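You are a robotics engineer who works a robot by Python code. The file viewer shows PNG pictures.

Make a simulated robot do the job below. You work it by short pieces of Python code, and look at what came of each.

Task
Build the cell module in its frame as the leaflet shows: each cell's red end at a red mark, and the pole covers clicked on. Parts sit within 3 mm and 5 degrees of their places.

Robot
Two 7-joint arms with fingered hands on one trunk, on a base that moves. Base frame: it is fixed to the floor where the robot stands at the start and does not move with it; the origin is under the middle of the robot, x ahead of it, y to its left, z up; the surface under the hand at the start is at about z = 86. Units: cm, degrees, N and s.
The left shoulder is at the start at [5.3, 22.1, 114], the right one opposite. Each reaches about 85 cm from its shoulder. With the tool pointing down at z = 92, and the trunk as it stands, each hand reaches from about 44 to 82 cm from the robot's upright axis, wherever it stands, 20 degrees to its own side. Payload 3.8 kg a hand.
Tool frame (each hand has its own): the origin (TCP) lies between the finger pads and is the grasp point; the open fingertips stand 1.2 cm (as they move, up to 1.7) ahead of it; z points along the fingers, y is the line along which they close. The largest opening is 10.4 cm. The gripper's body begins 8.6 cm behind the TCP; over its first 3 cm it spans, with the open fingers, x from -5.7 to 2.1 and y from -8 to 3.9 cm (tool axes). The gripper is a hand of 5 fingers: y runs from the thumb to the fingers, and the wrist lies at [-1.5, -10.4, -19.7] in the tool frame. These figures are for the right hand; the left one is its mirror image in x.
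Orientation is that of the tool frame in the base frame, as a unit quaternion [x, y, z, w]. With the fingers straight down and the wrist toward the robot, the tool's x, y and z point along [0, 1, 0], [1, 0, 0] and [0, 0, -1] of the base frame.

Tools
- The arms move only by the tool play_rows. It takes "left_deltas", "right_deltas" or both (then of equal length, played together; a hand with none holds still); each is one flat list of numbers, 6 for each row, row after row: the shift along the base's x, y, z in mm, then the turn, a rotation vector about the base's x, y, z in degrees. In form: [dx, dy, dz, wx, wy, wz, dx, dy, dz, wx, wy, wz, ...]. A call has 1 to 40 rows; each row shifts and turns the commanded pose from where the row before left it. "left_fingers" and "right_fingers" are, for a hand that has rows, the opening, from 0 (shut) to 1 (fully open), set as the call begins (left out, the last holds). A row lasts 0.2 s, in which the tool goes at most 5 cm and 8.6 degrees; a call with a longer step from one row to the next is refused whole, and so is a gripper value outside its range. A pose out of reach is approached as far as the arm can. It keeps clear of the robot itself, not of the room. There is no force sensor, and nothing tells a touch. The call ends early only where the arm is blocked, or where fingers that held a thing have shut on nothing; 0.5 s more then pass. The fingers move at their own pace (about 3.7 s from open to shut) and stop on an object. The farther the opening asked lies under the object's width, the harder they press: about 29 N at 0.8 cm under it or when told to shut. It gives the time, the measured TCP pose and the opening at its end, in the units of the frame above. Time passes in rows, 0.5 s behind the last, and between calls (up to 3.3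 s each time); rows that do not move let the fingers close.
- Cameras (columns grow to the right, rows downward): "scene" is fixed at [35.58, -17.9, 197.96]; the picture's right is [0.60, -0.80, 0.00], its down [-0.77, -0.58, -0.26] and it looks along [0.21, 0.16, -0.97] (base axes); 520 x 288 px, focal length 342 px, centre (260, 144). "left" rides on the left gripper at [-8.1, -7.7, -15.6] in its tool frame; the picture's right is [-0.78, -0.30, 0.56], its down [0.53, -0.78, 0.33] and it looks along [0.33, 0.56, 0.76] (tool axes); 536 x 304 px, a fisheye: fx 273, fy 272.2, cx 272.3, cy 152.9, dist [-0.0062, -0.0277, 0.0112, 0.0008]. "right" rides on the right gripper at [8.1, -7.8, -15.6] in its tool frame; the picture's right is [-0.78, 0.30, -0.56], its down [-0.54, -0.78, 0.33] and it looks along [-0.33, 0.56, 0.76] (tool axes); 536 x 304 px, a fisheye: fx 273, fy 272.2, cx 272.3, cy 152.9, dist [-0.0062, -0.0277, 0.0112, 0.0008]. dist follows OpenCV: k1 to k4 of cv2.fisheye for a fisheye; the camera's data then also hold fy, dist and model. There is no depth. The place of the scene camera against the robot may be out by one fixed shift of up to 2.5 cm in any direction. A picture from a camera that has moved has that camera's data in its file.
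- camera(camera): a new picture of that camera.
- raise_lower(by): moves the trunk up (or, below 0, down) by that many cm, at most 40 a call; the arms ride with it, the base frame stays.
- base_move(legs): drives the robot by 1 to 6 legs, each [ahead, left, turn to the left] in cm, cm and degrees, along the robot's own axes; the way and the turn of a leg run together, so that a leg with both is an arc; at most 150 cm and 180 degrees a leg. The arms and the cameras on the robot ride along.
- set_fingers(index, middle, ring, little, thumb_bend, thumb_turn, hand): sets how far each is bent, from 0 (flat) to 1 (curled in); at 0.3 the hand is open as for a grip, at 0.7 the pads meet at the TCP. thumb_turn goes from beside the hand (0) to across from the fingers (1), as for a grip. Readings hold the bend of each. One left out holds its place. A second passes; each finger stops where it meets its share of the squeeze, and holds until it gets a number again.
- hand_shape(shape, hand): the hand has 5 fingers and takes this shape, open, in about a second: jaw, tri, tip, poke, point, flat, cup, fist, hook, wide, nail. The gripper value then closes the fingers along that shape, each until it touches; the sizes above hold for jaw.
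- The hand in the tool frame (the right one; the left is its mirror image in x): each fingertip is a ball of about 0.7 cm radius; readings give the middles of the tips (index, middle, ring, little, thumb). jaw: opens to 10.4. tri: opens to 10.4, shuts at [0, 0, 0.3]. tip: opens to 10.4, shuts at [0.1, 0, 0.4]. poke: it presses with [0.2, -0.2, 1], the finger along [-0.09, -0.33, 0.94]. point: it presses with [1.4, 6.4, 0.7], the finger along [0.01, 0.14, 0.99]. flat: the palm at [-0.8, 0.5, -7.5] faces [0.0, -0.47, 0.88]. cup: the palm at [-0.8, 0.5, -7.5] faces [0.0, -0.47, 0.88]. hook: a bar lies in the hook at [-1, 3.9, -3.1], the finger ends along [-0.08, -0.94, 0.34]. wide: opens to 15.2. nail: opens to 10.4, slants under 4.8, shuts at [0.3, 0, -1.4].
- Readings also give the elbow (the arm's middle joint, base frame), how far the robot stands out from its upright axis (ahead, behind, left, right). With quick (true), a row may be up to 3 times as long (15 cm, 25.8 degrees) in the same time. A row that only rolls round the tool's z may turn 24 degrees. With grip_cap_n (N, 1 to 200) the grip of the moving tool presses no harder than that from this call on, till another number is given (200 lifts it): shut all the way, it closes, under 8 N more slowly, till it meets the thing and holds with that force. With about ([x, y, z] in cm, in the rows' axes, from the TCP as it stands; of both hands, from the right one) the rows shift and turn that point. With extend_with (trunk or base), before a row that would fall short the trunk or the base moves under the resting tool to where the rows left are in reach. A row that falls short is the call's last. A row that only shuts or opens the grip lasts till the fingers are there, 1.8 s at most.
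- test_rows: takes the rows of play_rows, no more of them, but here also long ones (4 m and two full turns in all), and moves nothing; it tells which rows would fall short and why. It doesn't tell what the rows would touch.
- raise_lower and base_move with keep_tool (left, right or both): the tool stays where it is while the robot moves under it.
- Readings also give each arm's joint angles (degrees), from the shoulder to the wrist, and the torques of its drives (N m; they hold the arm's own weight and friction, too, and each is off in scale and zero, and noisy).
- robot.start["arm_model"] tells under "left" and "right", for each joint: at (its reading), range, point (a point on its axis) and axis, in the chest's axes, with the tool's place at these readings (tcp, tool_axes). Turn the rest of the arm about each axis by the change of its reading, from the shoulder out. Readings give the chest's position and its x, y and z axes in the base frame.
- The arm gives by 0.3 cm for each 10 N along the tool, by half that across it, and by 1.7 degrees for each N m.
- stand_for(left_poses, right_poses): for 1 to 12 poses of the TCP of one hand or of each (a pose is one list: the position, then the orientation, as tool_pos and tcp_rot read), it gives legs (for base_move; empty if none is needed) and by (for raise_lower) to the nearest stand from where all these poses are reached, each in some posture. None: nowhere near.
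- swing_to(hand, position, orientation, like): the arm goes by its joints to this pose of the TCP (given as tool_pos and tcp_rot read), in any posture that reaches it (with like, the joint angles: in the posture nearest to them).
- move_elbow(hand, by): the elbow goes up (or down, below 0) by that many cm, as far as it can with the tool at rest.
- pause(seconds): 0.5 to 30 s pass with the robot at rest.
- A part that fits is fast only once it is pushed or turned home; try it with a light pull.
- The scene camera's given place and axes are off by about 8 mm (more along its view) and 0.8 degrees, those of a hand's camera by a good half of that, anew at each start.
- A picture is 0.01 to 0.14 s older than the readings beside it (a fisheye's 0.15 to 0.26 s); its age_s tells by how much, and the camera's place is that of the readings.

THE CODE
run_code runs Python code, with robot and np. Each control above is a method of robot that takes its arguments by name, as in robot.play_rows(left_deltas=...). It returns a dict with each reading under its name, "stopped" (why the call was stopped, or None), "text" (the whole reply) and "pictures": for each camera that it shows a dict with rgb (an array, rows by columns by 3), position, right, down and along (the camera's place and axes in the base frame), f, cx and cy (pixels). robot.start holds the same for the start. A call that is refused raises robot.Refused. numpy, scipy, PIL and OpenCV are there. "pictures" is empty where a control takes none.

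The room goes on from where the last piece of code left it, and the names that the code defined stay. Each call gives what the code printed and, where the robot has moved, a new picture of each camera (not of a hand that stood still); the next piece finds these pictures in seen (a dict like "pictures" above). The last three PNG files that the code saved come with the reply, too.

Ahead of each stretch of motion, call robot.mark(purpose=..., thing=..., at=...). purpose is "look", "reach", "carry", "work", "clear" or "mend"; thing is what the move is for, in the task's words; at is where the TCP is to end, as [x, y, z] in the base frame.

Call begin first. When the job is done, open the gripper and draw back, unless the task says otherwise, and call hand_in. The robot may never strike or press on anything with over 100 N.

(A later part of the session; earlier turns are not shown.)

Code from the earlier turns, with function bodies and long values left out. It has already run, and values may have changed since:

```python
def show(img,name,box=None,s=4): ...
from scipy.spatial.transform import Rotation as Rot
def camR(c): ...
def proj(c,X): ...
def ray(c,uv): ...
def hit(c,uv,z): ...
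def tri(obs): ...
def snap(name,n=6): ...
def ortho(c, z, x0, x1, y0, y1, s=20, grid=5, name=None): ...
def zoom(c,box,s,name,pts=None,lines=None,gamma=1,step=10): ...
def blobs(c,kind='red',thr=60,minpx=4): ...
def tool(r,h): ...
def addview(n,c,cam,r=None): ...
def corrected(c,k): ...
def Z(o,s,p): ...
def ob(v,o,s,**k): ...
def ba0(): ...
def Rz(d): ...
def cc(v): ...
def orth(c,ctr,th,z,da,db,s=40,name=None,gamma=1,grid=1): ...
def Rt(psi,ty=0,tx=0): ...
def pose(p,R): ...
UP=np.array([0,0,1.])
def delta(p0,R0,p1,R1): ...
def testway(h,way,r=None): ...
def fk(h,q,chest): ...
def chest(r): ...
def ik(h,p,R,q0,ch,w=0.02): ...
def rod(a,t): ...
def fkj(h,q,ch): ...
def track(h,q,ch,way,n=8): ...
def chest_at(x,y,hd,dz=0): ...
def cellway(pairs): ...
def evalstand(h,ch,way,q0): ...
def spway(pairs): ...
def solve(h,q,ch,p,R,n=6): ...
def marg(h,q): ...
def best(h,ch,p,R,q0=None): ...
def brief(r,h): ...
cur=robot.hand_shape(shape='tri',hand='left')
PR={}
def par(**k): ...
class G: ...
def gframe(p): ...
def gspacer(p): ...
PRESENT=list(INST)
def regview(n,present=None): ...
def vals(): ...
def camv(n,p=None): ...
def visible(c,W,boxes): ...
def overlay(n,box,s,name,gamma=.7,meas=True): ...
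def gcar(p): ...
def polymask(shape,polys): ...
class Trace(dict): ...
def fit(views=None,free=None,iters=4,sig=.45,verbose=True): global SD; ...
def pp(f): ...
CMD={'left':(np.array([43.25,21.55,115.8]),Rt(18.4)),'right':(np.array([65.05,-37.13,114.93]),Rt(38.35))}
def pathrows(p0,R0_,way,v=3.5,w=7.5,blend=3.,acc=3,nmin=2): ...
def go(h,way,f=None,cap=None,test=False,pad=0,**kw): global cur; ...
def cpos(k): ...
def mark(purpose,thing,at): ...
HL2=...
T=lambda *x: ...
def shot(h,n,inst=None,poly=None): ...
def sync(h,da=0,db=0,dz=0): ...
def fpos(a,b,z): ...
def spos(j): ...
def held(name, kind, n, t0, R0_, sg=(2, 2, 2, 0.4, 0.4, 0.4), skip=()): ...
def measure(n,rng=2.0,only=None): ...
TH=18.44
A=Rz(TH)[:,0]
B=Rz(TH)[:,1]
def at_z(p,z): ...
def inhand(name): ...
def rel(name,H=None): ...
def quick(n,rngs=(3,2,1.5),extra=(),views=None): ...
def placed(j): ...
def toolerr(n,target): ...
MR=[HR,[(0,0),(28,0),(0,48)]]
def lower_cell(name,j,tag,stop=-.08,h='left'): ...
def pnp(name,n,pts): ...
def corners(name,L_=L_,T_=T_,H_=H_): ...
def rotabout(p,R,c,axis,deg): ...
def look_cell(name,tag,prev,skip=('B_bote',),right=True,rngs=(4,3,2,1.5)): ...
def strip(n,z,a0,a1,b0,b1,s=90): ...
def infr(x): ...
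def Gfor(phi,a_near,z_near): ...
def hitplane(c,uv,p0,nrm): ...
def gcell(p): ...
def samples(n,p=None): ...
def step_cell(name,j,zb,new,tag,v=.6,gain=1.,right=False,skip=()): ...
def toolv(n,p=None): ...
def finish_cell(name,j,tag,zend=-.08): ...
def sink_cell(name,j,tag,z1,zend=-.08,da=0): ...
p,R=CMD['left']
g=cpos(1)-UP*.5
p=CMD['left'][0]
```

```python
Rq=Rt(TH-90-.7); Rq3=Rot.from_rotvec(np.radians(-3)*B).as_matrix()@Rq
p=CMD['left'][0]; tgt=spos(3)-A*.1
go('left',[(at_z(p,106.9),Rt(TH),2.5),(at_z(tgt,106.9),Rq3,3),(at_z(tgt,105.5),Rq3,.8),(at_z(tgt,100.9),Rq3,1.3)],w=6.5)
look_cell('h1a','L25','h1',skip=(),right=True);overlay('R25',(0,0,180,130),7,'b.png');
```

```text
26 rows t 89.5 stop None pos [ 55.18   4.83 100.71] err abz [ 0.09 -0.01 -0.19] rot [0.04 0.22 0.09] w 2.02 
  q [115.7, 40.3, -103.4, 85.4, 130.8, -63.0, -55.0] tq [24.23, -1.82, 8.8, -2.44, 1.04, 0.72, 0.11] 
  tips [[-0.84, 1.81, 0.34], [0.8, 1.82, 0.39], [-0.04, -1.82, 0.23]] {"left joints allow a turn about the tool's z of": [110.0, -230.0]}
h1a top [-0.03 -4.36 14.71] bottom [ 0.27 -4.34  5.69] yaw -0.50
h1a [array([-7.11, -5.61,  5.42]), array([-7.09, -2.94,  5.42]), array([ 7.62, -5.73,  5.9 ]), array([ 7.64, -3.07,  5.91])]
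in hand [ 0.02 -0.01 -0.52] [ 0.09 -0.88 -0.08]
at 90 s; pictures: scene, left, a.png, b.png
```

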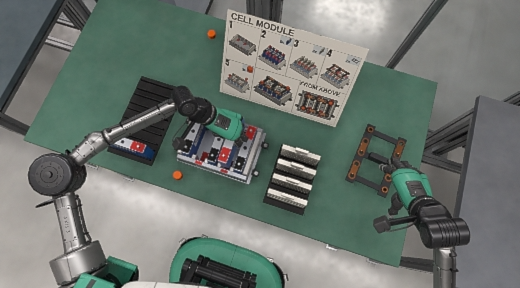

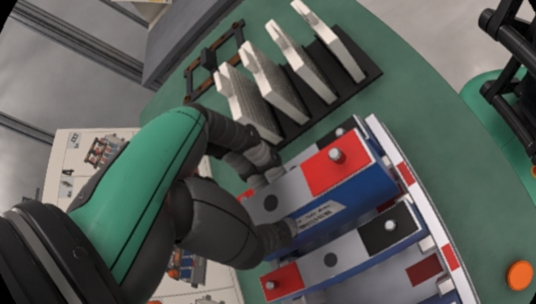

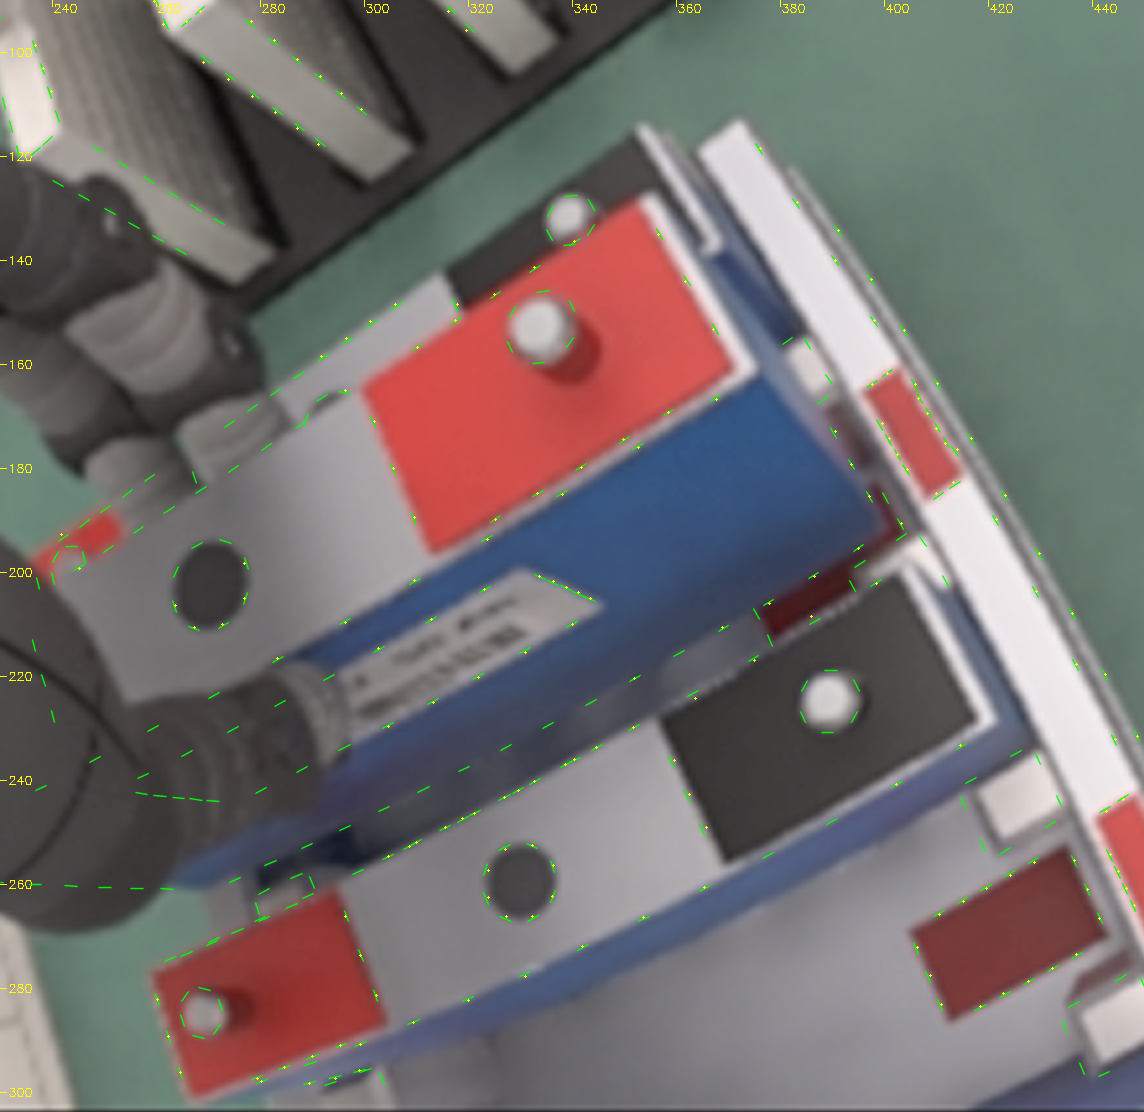

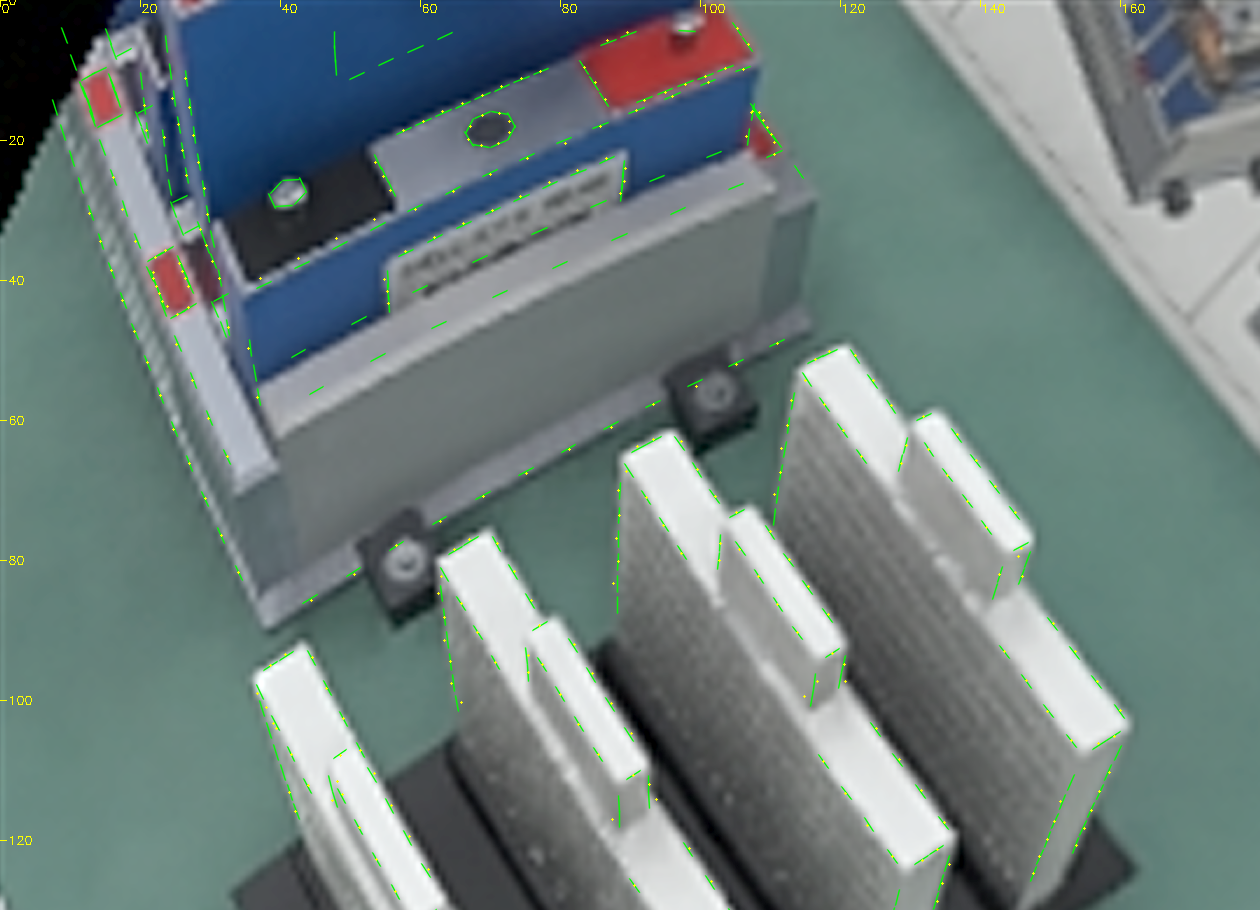

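```python
p,R=CMD['left']; R=Rz(.45)@R
go('left',[(p-UP*.6-A*.1+B*.03,R,.3),(p-UP*1.0-A*.32+B*.03,R,.2)],acc=2)
look_cell('h1b','L26','h1a',skip=(),right=True);
```

```text
6 rows t 91.5 stop None pos [54.79  4.77 99.88] err abz [ 0.02  0.02 -0.02] rot [ 0.04  0.22 -0.36] w 1.95 
  q [114.8, 41.0, -103.5, 86.7, 129.9, -61.9, -54.8] tq [24.3, -2.67, 8.99, -2.06, 1.07, 0.61, 0.16] 
  tips [[-0.87, 1.73, 0.4], [0.8, 1.82, 0.39], [-0.11, -1.76, 0.38]] {"left joints allow a turn about the tool's z of": [120.0, -230.0]}
h1b top [-0.37 -4.36 13.75] bottom [-0.12 -4.29  4.73] yaw -0.10
h1b [array([-7.49, -5.61,  4.49]), array([-7.49, -2.94,  4.52]), array([ 7.25, -5.64,  4.91]), array([ 7.25, -2.97,  4.93])]
in hand [-0.   -0.01 -0.52] [ 0.41 -1.21 -0.45]
at 92 s; pictures: scene, left, a.png
```

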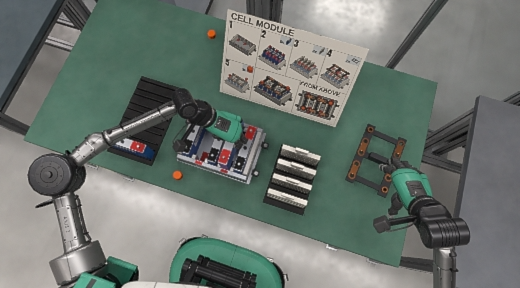

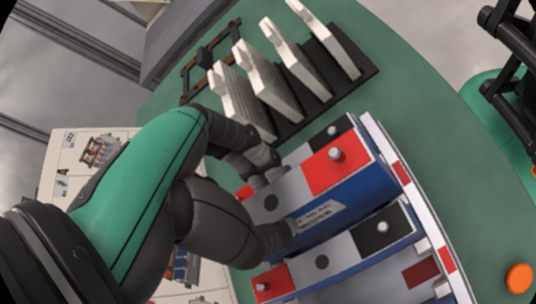

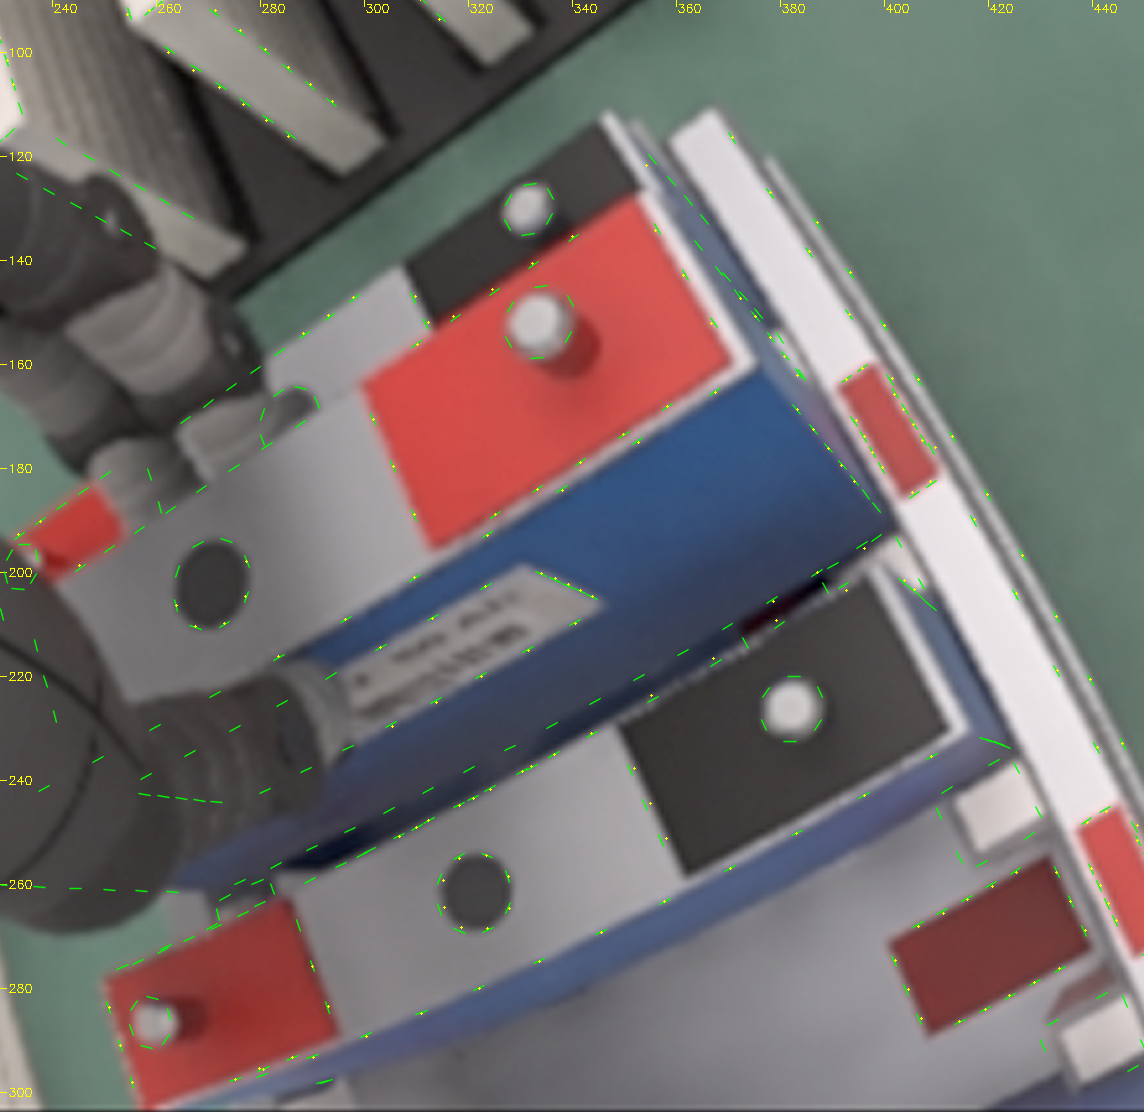

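```python
p,R=CMD['left']
go('left',[(p-UP*.12+A*.12,R,.2),(p-UP*1.1+A*.14,R,.25)],acc=2)
look_cell('h1c','L27','h1b',skip=('B_bot',),right=True);
```

```text
6 rows t 93.0 stop None pos [54.88  4.66 98.74] err abz [-0.07 -0.11 -0.06] rot [ 0.04  0.21 -0.22] w 1.94 
  q [113.7, 41.1, -103.7, 87.0, 129.3, -60.9, -55.2] tq [24.89, -2.9, 8.83, -1.53, 1.04, 0.76, 0.17] 
  tips [[-0.87, 1.73, 0.4], [0.8, 1.82, 0.39], [-0.11, -1.76, 0.38]] {"left joints allow a turn about the tool's z of": [120.0, -220.0]}
h1c top [-0.37 -4.39 12.74] bottom [-0.06 -4.3   3.72] yaw 0.01
h1c [array([-7.42, -5.64,  3.43]), array([-7.43, -2.97,  3.46]), array([ 7.31, -5.64,  3.94]), array([ 7.31, -2.97,  3.97])]
in hand [-0.01  0.01 -0.51] [ 0.55 -0.78 -0.58]
at 93 s; pictures: scene, left, a.png
```

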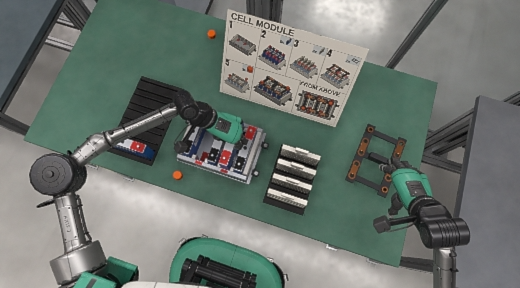

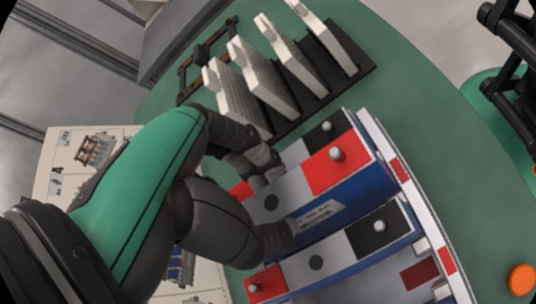

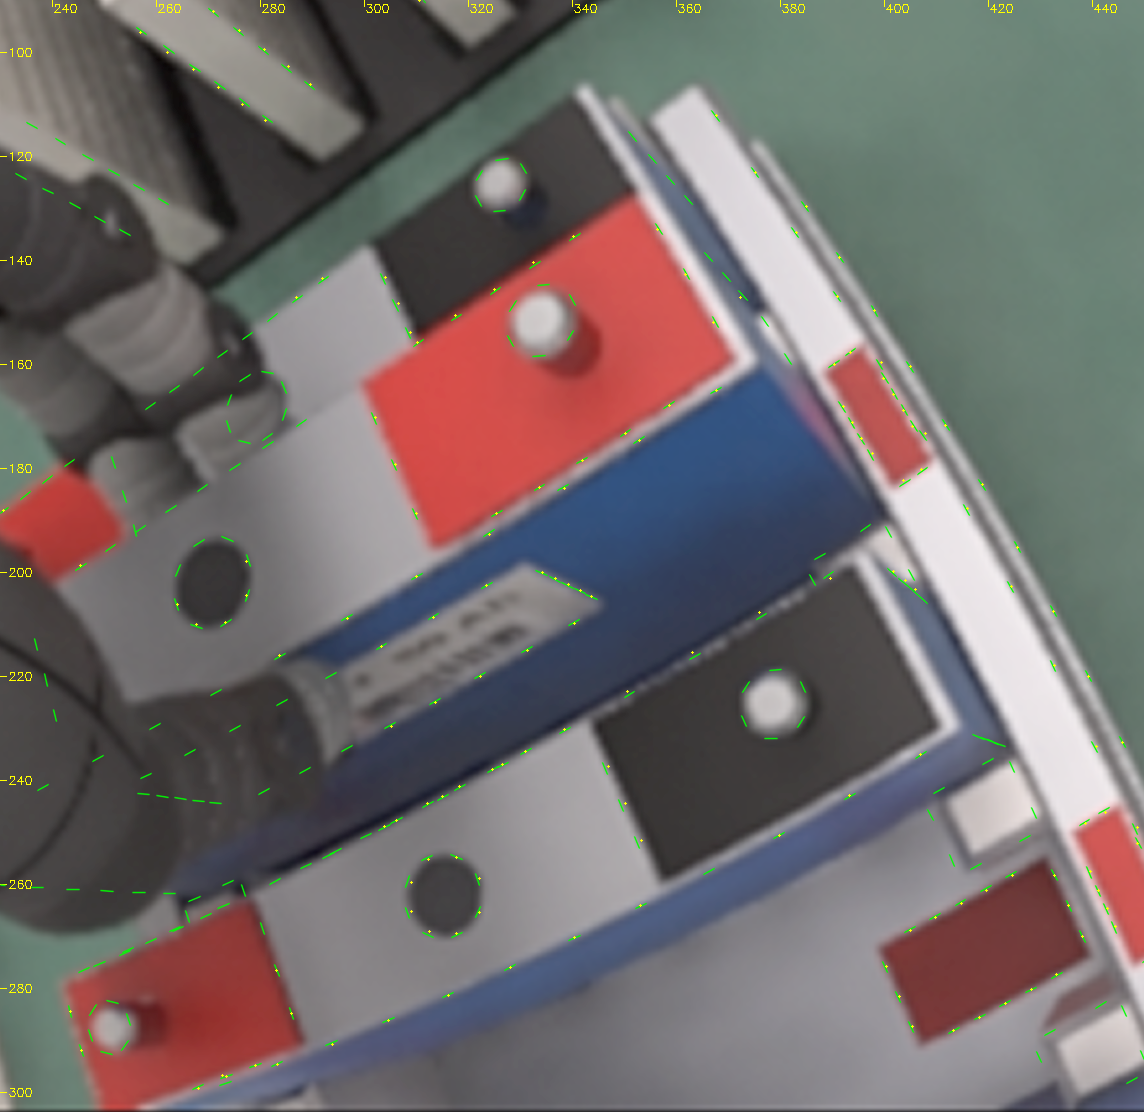

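```python
p,R=CMD['left']; p1,R1=rotabout(p,R,p-UP*8.5,B,2.0); p1=p1+B*.09+A*.04
go('left',[(p1-UP*1.2,R1,.4),(p1-UP*3.15,R1,.5)],acc=2)
look_cell('h1d','L28','h1c',skip=('B_bot','B_bote'),right=True);overlay('R28',(0,0,140,90),9,'b.png');
```

```text
9 rows t 95.1 stop None pos [55.02  4.96 95.98] err abz [-0.18  0.04  0.34] rot [-0.51 -0.13 -0.12] w 2.0 
  q [111.0, 39.8, -105.1, 84.2, 130.9, -60.0, -57.9] tq [20.16, -2.42, 6.76, -1.38, 0.63, 0.48, 0.12] 
  tips [[-0.87, 1.77, 0.32], [1.02, 1.8, 0.43], [0.03, -1.85, 0.3]] {"left joints allow a turn about the tool's z of": [110.0, -230.0]}
h1d top [ 0.06 -4.19  9.91] bottom [ 0.05 -4.25  0.88] yaw 0.04
h1d [array([-7.32, -5.59,  0.87]), array([-7.32, -2.92,  0.85]), array([ 7.43, -5.58,  0.87]), array([ 7.42, -2.91,  0.85])]
in hand [ 0.07 -0.01 -0.52] [ 0.03 -0.85 -0.38]
at 95 s; pictures: scene, left, a.png, b.png
```

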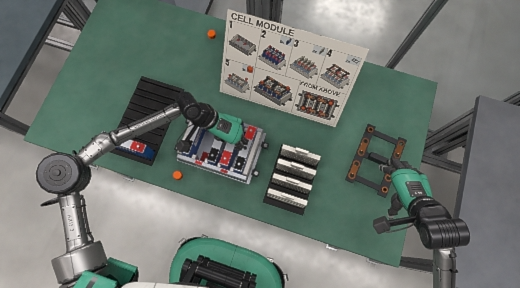

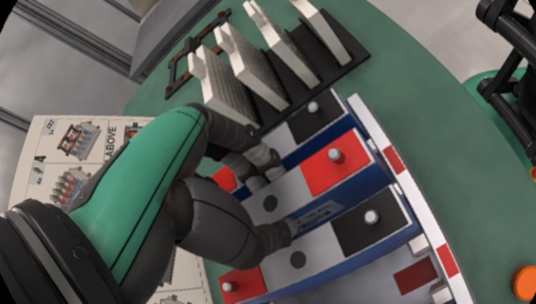

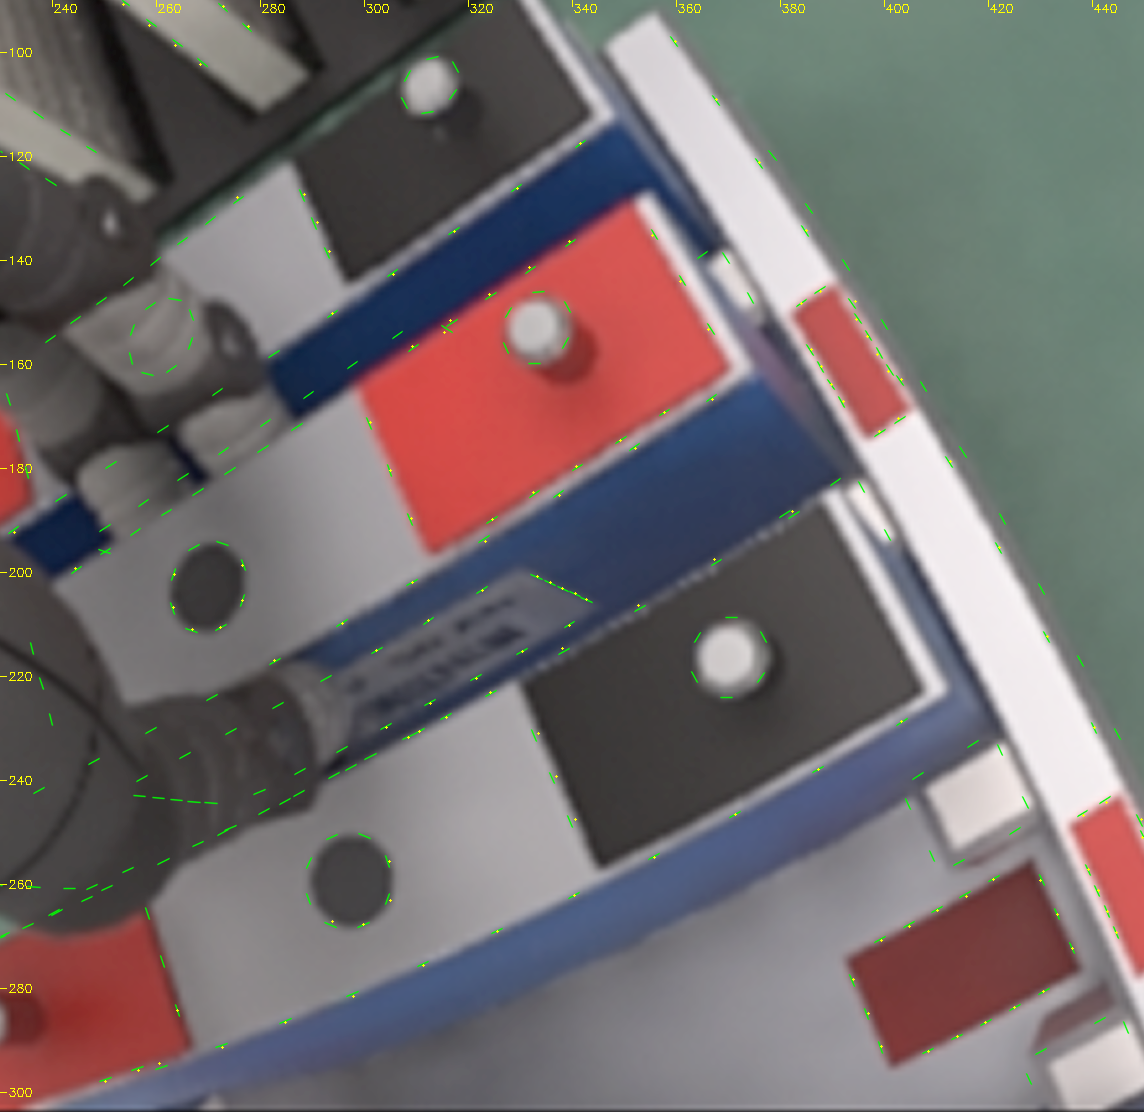

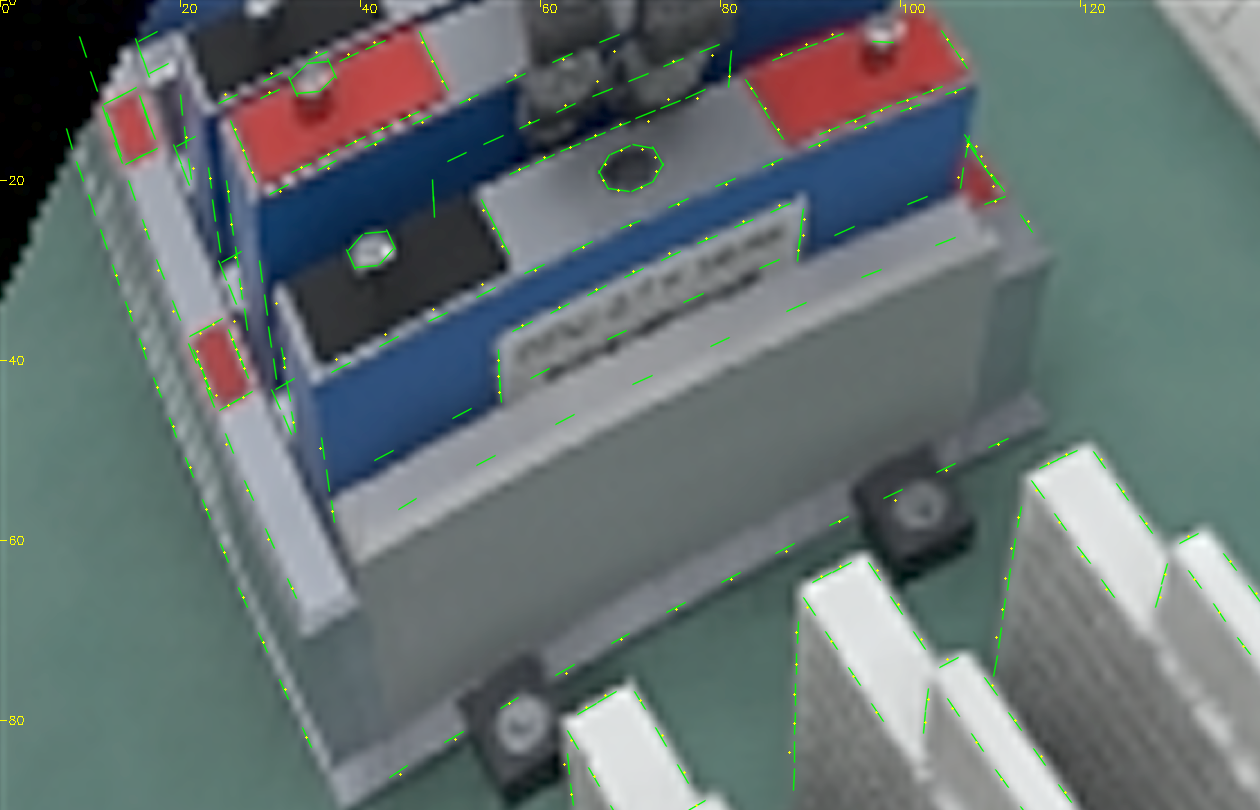

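```python
p,R=CMD['left']
go('left',[(p+UP*.12,R)],f=0,cap=3,acc=1,nmin=1,pad=3)
look_cell('h1e','L29','h1d',skip=('B_bot','B_bote'),right=True);overlay('R29',(0,0,140,90),9,'b.png');
```

```text
4 rows t 96.4 stop None pos [54.99  4.95 95.96] err abz [-0.21  0.04  0.2 ] rot [-0.21  0.15  0.11] w 2.27 
  q [111.2, 39.9, -105.2, 84.5, 130.6, -60.0, -57.3] tq [20.59, -3.42, 6.52, -0.37, 0.72, -0.03, 0.16] 
  tips [[-0.83, 1.91, 0.38], [0.87, 1.78, 0.42], [0.02, -2.04, 0.28]] {"left joints allow a turn about the tool's z of": [110.0, -230.0]}
h1e top [-0.01 -4.13  9.25] bottom [ 0.05 -4.2   0.23] yaw 0.85
h1e [array([-7.3 , -5.64,  0.17]), array([-7.34, -2.98,  0.15]), array([ 7.44, -5.43,  0.26]), array([ 7.4 , -2.76,  0.23])]
in hand [ 0.01 -0.11  0.14] [-0.28 -0.43 -1.07]
at 96 s; pictures: scene, left, a.png, b.png
```

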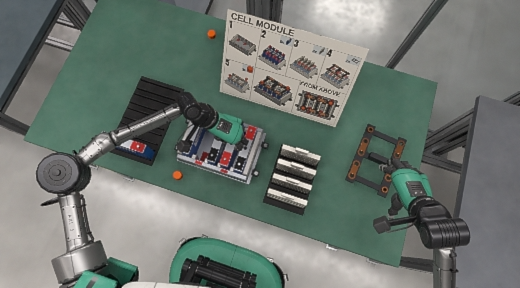

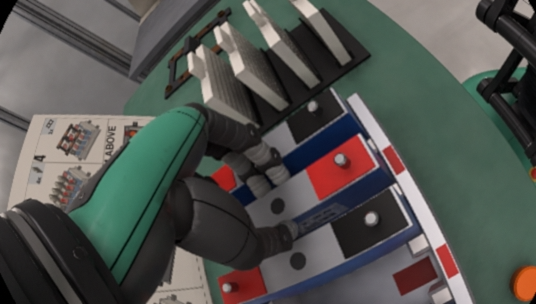

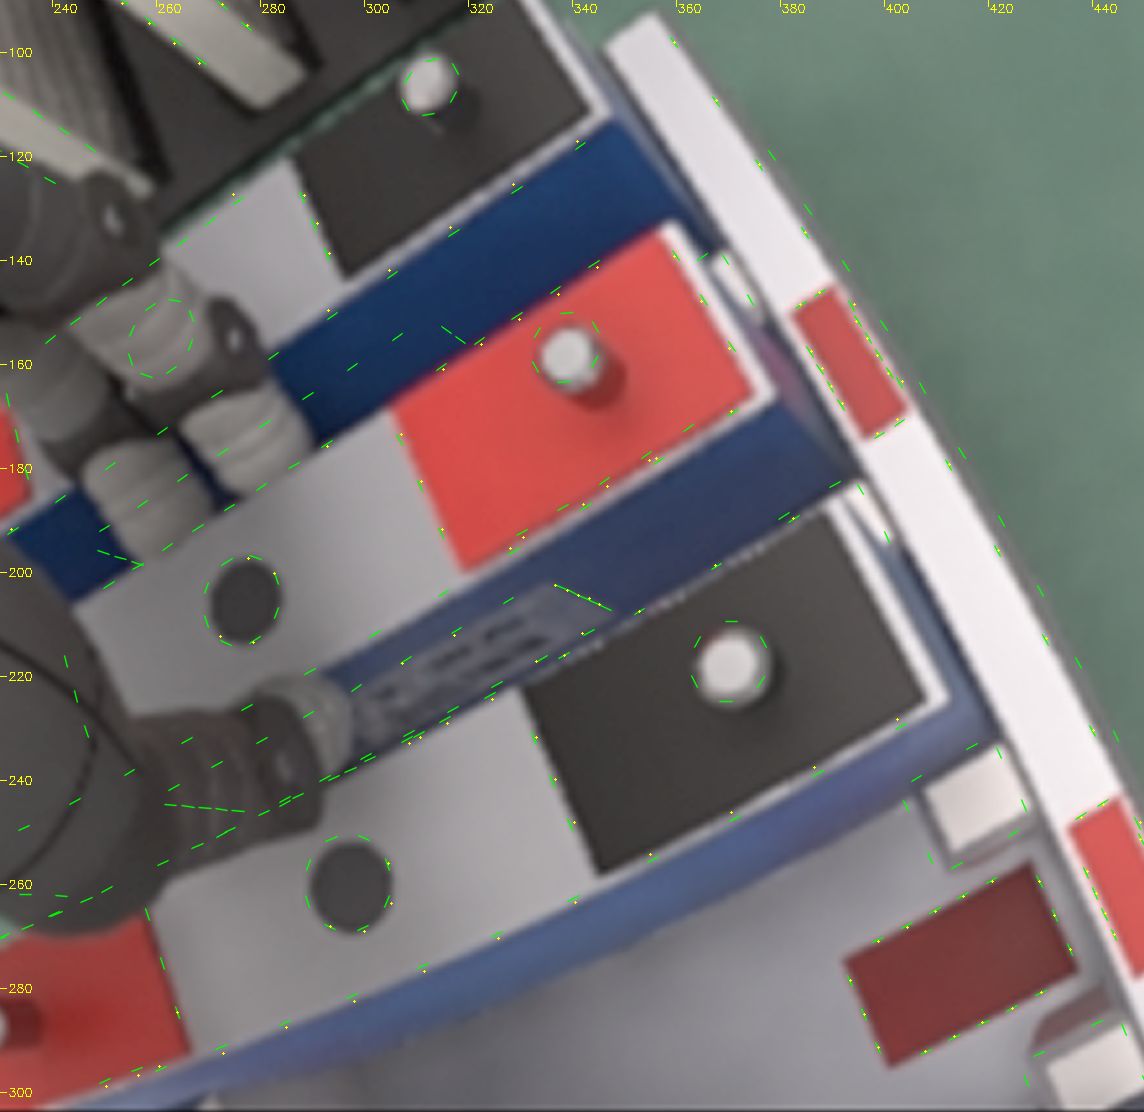

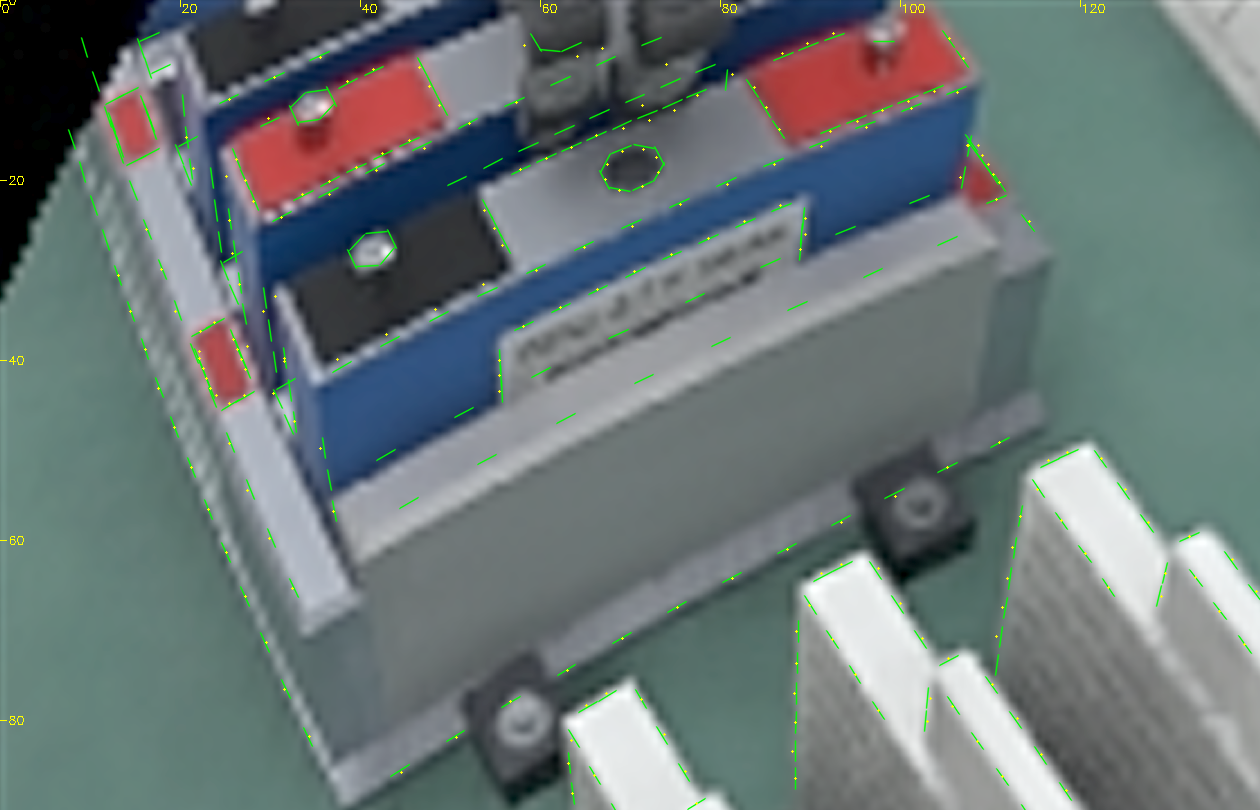

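```python
p,R=CMD['left']
mark('clear','fourth cell',p+UP*2)
go('left',[(p+UP*2,R,.8)],f=.27,acc=1)
placed(3)
g=cpos(0)-UP*.35
mark('reach','fifth cell',g)
go('left',[(at_z(p,100),R,1.5),(at_z(g,100),Rt(TH),3.5),(g,Rt(TH),1.2)],f=.345)
shot('left','L30',poly=[HL2]);quick('L30');toolerr('L30',cpos(0))
shot('right','R30',poly=MR);shot('scene','S30',poly=[[(0,60),(150,100),(150,175),(0,288)]])
PK=lambda js:[f'p{j}{x}' for j in js for x in 'abtz']
def placed_fit(views,js,rngs=(2,1.5)):
    for rng in rngs:
        for v in views: measure(v,rng)
        fit(views=views,free=lambda k:k.rsplit('_',1)[0] in views or k in PK(js),iters=3,verbose=False)
    for j in js: pp(lambda k:k in PK([j]))
placed_fit(['L30','R30','S30'],[0,2,3,4])
```

```text
3 rows t 98.2 stop None pos [55.31  4.93 97.72] err abz [ 0.09 -0.08 -0.04] rot [-0.21  0.15  0.11] w 2.73 
  q [112.2, 39.4, -103.9, 83.6, 130.7, -62.1, -56.4] tq [20.33, -2.73, 6.63, -0.92, 0.52, 0.23, 0.15] 
  tips [[-0.84, 2.09, 0.35], [0.9, 2.06, 0.4], [-0.01, -2.23, 0.3]] {"left joints allow a turn about the tool's z of": [110.0, -230.0]}
20 rows t 102.6 stop None pos [35.16 32.18 95.18] err abz [-0.14 -0.06 -0.09] rot [-0.05  0.32 -0.05] w 3.38 
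  q [131.7, 104.3, -117.6, 124.8, 71.6, -64.5, 24.5] tq [7.64, -8.0, 6.57, 1.69, -0.07, 0.57, 0.07] 
  tips [[-0.74, 2.54, 0.39], [0.87, 2.47, 0.32], [0.05, -2.64, 0.33]] {"left joints allow a turn about the tool's z of": [190.0, -150.0]}
tool-target abz [-0.06 -0.05 -0.33]
p0a=-0.05±0.04  p0b=-0.04±0.02  p0t=-0.32±0.29  p0z=0.07±0.06
p2a=-0.04±0.04  p2b=-0.03±0.03  p2t=0.36±0.29  p2z=0.04±0.07
p3a=-0.00±0.03  p3b=-0.05±0.03  p3t=-0.22±0.26  p3z=0.04±0.05
p4a=-0.07±0.03  p4b=-0.04±0.03  p4t=-0.05±0.26  p4z=0.06±0.05
at 103 s; pictures: scene, left
```

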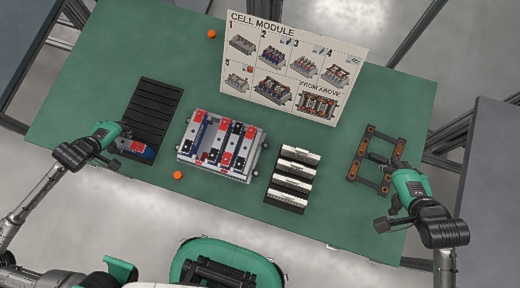

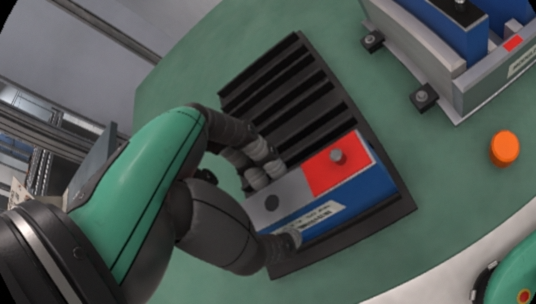

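```python
go('left',[],f=0,cap=25)
PRESENT.remove('c0')
mark('carry','fifth cell',spos(1))
if not 1.6<cur['left_width']<2.6: raise RuntimeError('grip')
Rq=Rt(TH-90-.3); Rq3=Rot.from_rotvec(np.radians(-3.3)*B).as_matrix()@Rq
p=CMD['left'][0]; tgt=spos(1)-A*.15
go('left',[(p+UP*2,Rt(TH),1),(at_z(p,106.9),Rt(TH),2.2),(at_z(tgt,106.9),Rq3,2.8),(at_z(tgt,105.5),Rq3,.8),(at_z(tgt,100.9),Rq3,1.3)],w=6.5)
look_cell('h0a','L31','h1a',skip=(),right=True);
```

```text
1 rows t 104.6 stop None pos [35.18 32.22 95.18] err abz [-0.11 -0.03 -0.09] rot [-0.05  0.32 -0.05] w 2.0 
  q [131.6, 104.3, -117.5, 124.8, 71.7, -64.5, 24.5] tq [9.65, -7.75, 7.61, 1.11, -0.2, 0.98, 0.09] 
  tips [[-0.93, 1.9, 0.4], [0.86, 1.87, 0.4], [-0.01, -1.69, 0.34]] {"left joints allow a turn about the tool's z of": [190.0, -150.0]}
28 rows t 111.4 stop None pos [ 52.27  12.76 100.71] err abz [-0.11 -0.18 -0.19] rot [-0.13  0.26  0.16] w 1.92 
  q [117.4, 50.2, -105.7, 86.0, 132.7, -68.0, -63.2] tq [23.88, -2.92, 9.06, -2.14, 1.21, 0.58, 0.17] 
  tips [[-0.93, 1.9, 0.4], [0.86, 1.87, 0.4], [-0.11, -1.65, 0.23]] {"left joints allow a turn about the tool's z of": [110.0, -230.0]}
h0a top [-0.04  4.1  14.62] bottom [0.15 4.13 5.6 ] yaw -0.12
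h0a [array([-7.22,  2.81,  5.41]), array([-7.21,  5.48,  5.42]), array([7.52, 2.78, 5.73]), array([7.53, 5.45, 5.74])]
in hand [ 0.06  0.04 -0.42] [ 0.15 -1.74 -0.05]
at 111 s; pictures: scene, left, a.png
```

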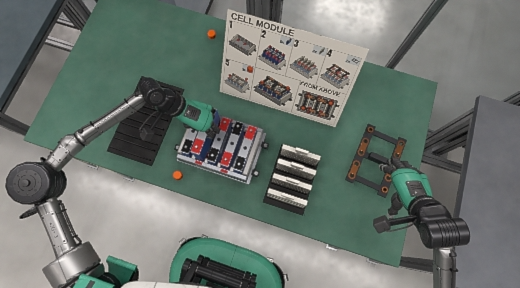

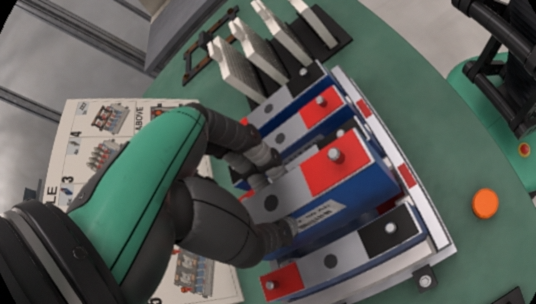

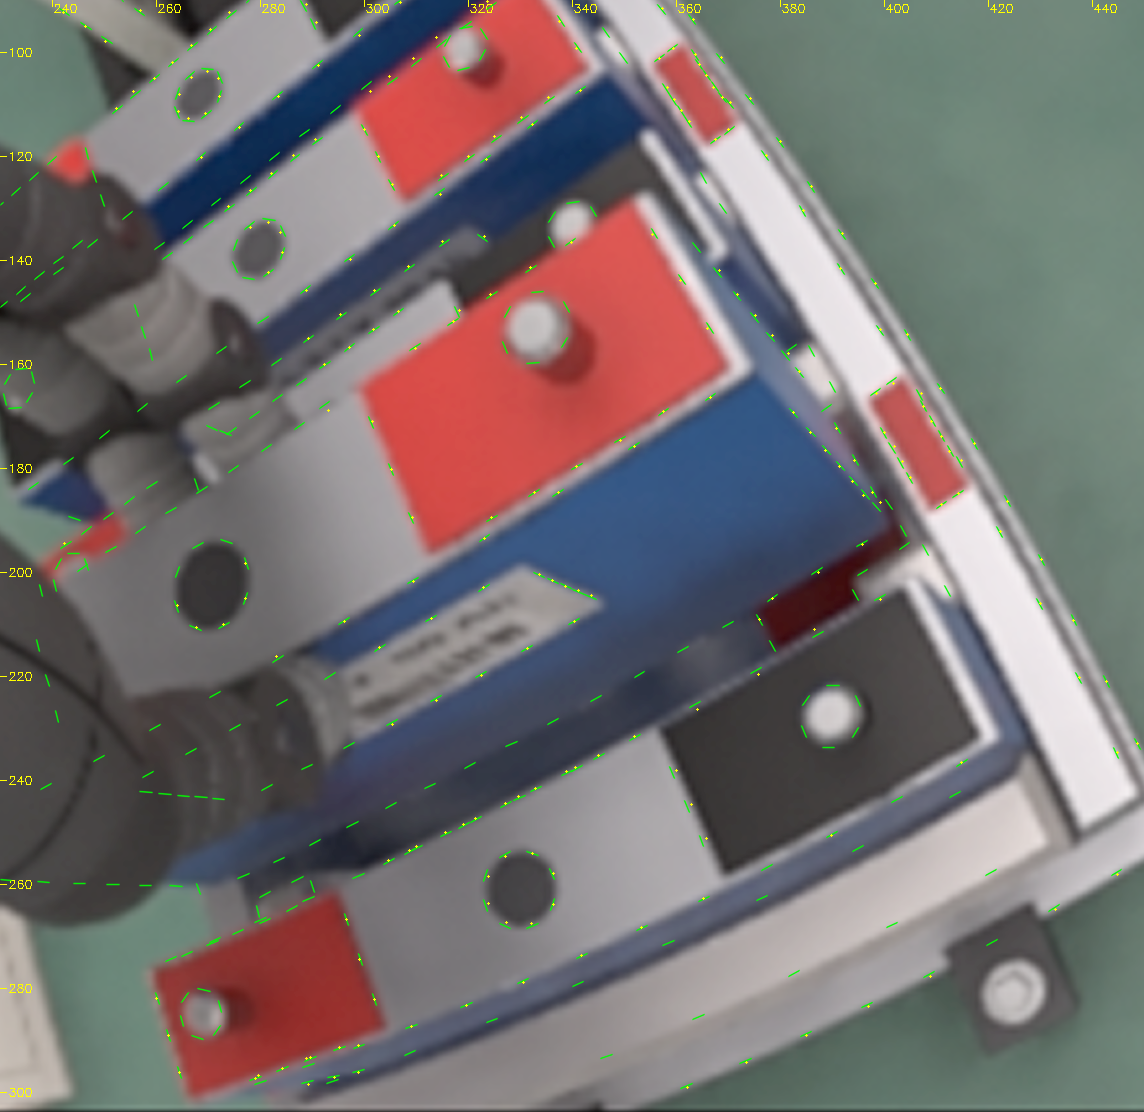

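```python
p,R=CMD['left']; R=Rz(.1)@R
go('left',[(p-UP*.45-A*.06+B*.16,R,.25),(p-UP*.85-A*.16+B*.16,R,.2)],acc=2)
look_cell('h0b','L32','h0a',skip=(),right=True);
```

```text
5 rows t 112.6 stop None pos [ 52.09  12.87 100.02] err abz [-0.08 -0.18 -0.03] rot [0.01 0.16 0.06] w 1.92 
  q [116.6, 50.9, -105.7, 86.6, 132.2, -67.4, -63.5] tq [23.77, -3.62, 9.27, -1.41, 1.11, 0.64, 0.13] 
  tips [[-0.93, 1.9, 0.4], [0.86, 1.87, 0.4], [-0.11, -1.65, 0.23]] {"left joints allow a turn about the tool's z of": [110.0, -230.0]}
h0b top [-0.26  4.31 14.  ] bottom [-0.07  4.33  4.98] yaw -0.11
h0b [array([-7.44,  3.01,  4.8 ]), array([-7.44,  5.68,  4.8 ]), array([7.3 , 2.98, 5.1 ]), array([7.3 , 5.65, 5.11])]
in hand [ 0.07  0.04 -0.41] [ 0.11 -1.79 -0.07]
at 113 s; pictures: scene, left, a.png
```

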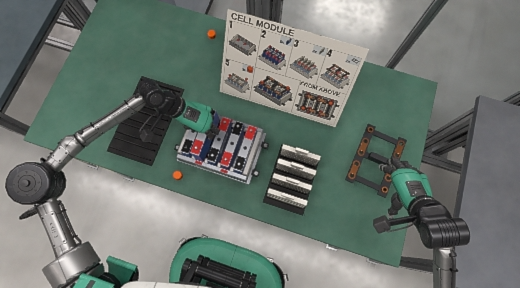

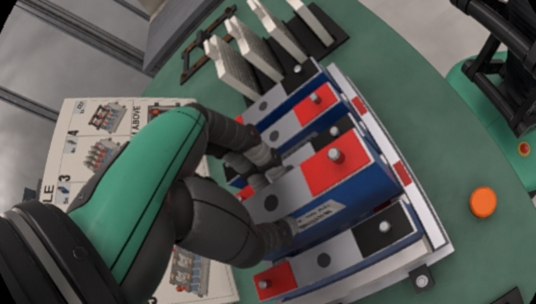

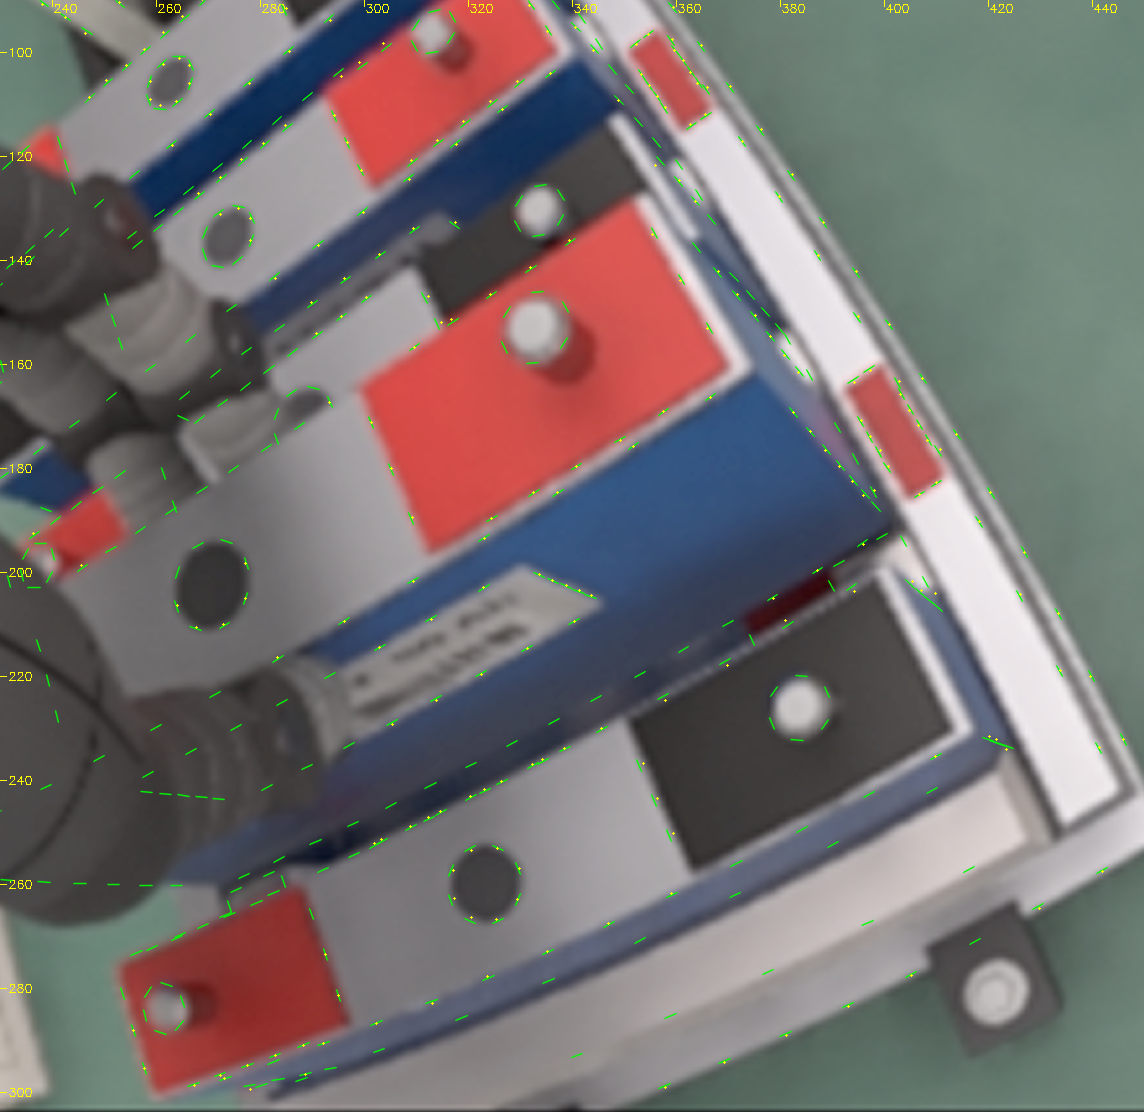

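```python
p,R=CMD['left']
go('left',[(p-UP*.2+A*.1-B*.02,R,.2),(p-UP*1.25+A*.08-B*.02,R,.25)],acc=2)
top,bot,yaw=look_cell('h0c','L33','h0b',skip=('B_bot',),right=True)
if abs(bot[2]-3.73)>.2 or not -.4<top[0]-bot[0]<.05: raise RuntimeError('check entry')
p,R=CMD['left']; ang=np.degrees((bot[0]-top[0])/9); p1,R1=rotabout(p,R,p-UP*8.5,B,ang); p1=p1+B*(4.29-top[1])*.7+A*(-.03-bot[0])*.7
go('left',[(p1-UP*1.2,R1,.4),(p1-UP*(bot[2]-.72),R1,.5)],acc=2)
look_cell('h0d','L34','h0c',skip=('B_bot','B_bote'),right=True);
```

```text
7 rows t 114.4 stop None pos [52.13 12.93 98.75] err abz [-0.11 -0.11 -0.05] rot [-0.01  0.28  0.06] w 1.92 
  q [115.1, 51.0, -105.7, 86.9, 131.6, -66.3, -64.1] tq [23.6, -3.22, 9.47, -1.59, 1.16, 0.58, 0.16] 
  tips [[-0.93, 1.9, 0.4], [0.86, 1.87, 0.4], [-0.11, -1.65, 0.23]] {"left joints allow a turn about the tool's z of": [120.0, -230.0]}
h0c top [-0.21  4.32 12.67] bottom [-0.06  4.35  3.65] yaw -0.17
h0c [array([-7.43,  3.03,  3.5 ]), array([-7.42,  5.7 ,  3.51]), array([7.31, 2.99, 3.75]), array([7.32, 5.66, 3.76])]
in hand [ 0.07  0.04 -0.42] [ 0.14 -1.94  0.  ]
8 rows t 116.5 stop None pos [52.26 13.09 96.1 ] err abz [-0.1   0.01  0.23] rot [-0.23 -0.28  0.28] w 1.91 
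  q [112.9, 50.4, -107.3, 86.1, 132.2, -63.9, -66.3] tq [20.36, -3.32, 7.2, 0.23, 0.99, 0.09, 0.15] 
  tips [[-0.93, 1.83, 0.44], [0.74, 1.84, 0.4], [-0.11, -1.65, 0.23]] {"left joints allow a turn about the tool's z of": [120.0, -220.0]}
h0d top [-0.05  4.25  9.94] bottom [-0.    4.25  0.92] yaw -0.05
h0d [array([-7.37,  2.93,  0.85]), array([-7.37,  5.6 ,  0.86]), array([7.37, 2.91, 0.94]), array([7.37, 5.58, 0.94])]
in hand [ 0.06  0.02 -0.42] [ 0.37 -2.14 -0.05]
at 116 s; pictures: scene, left, a.png
```

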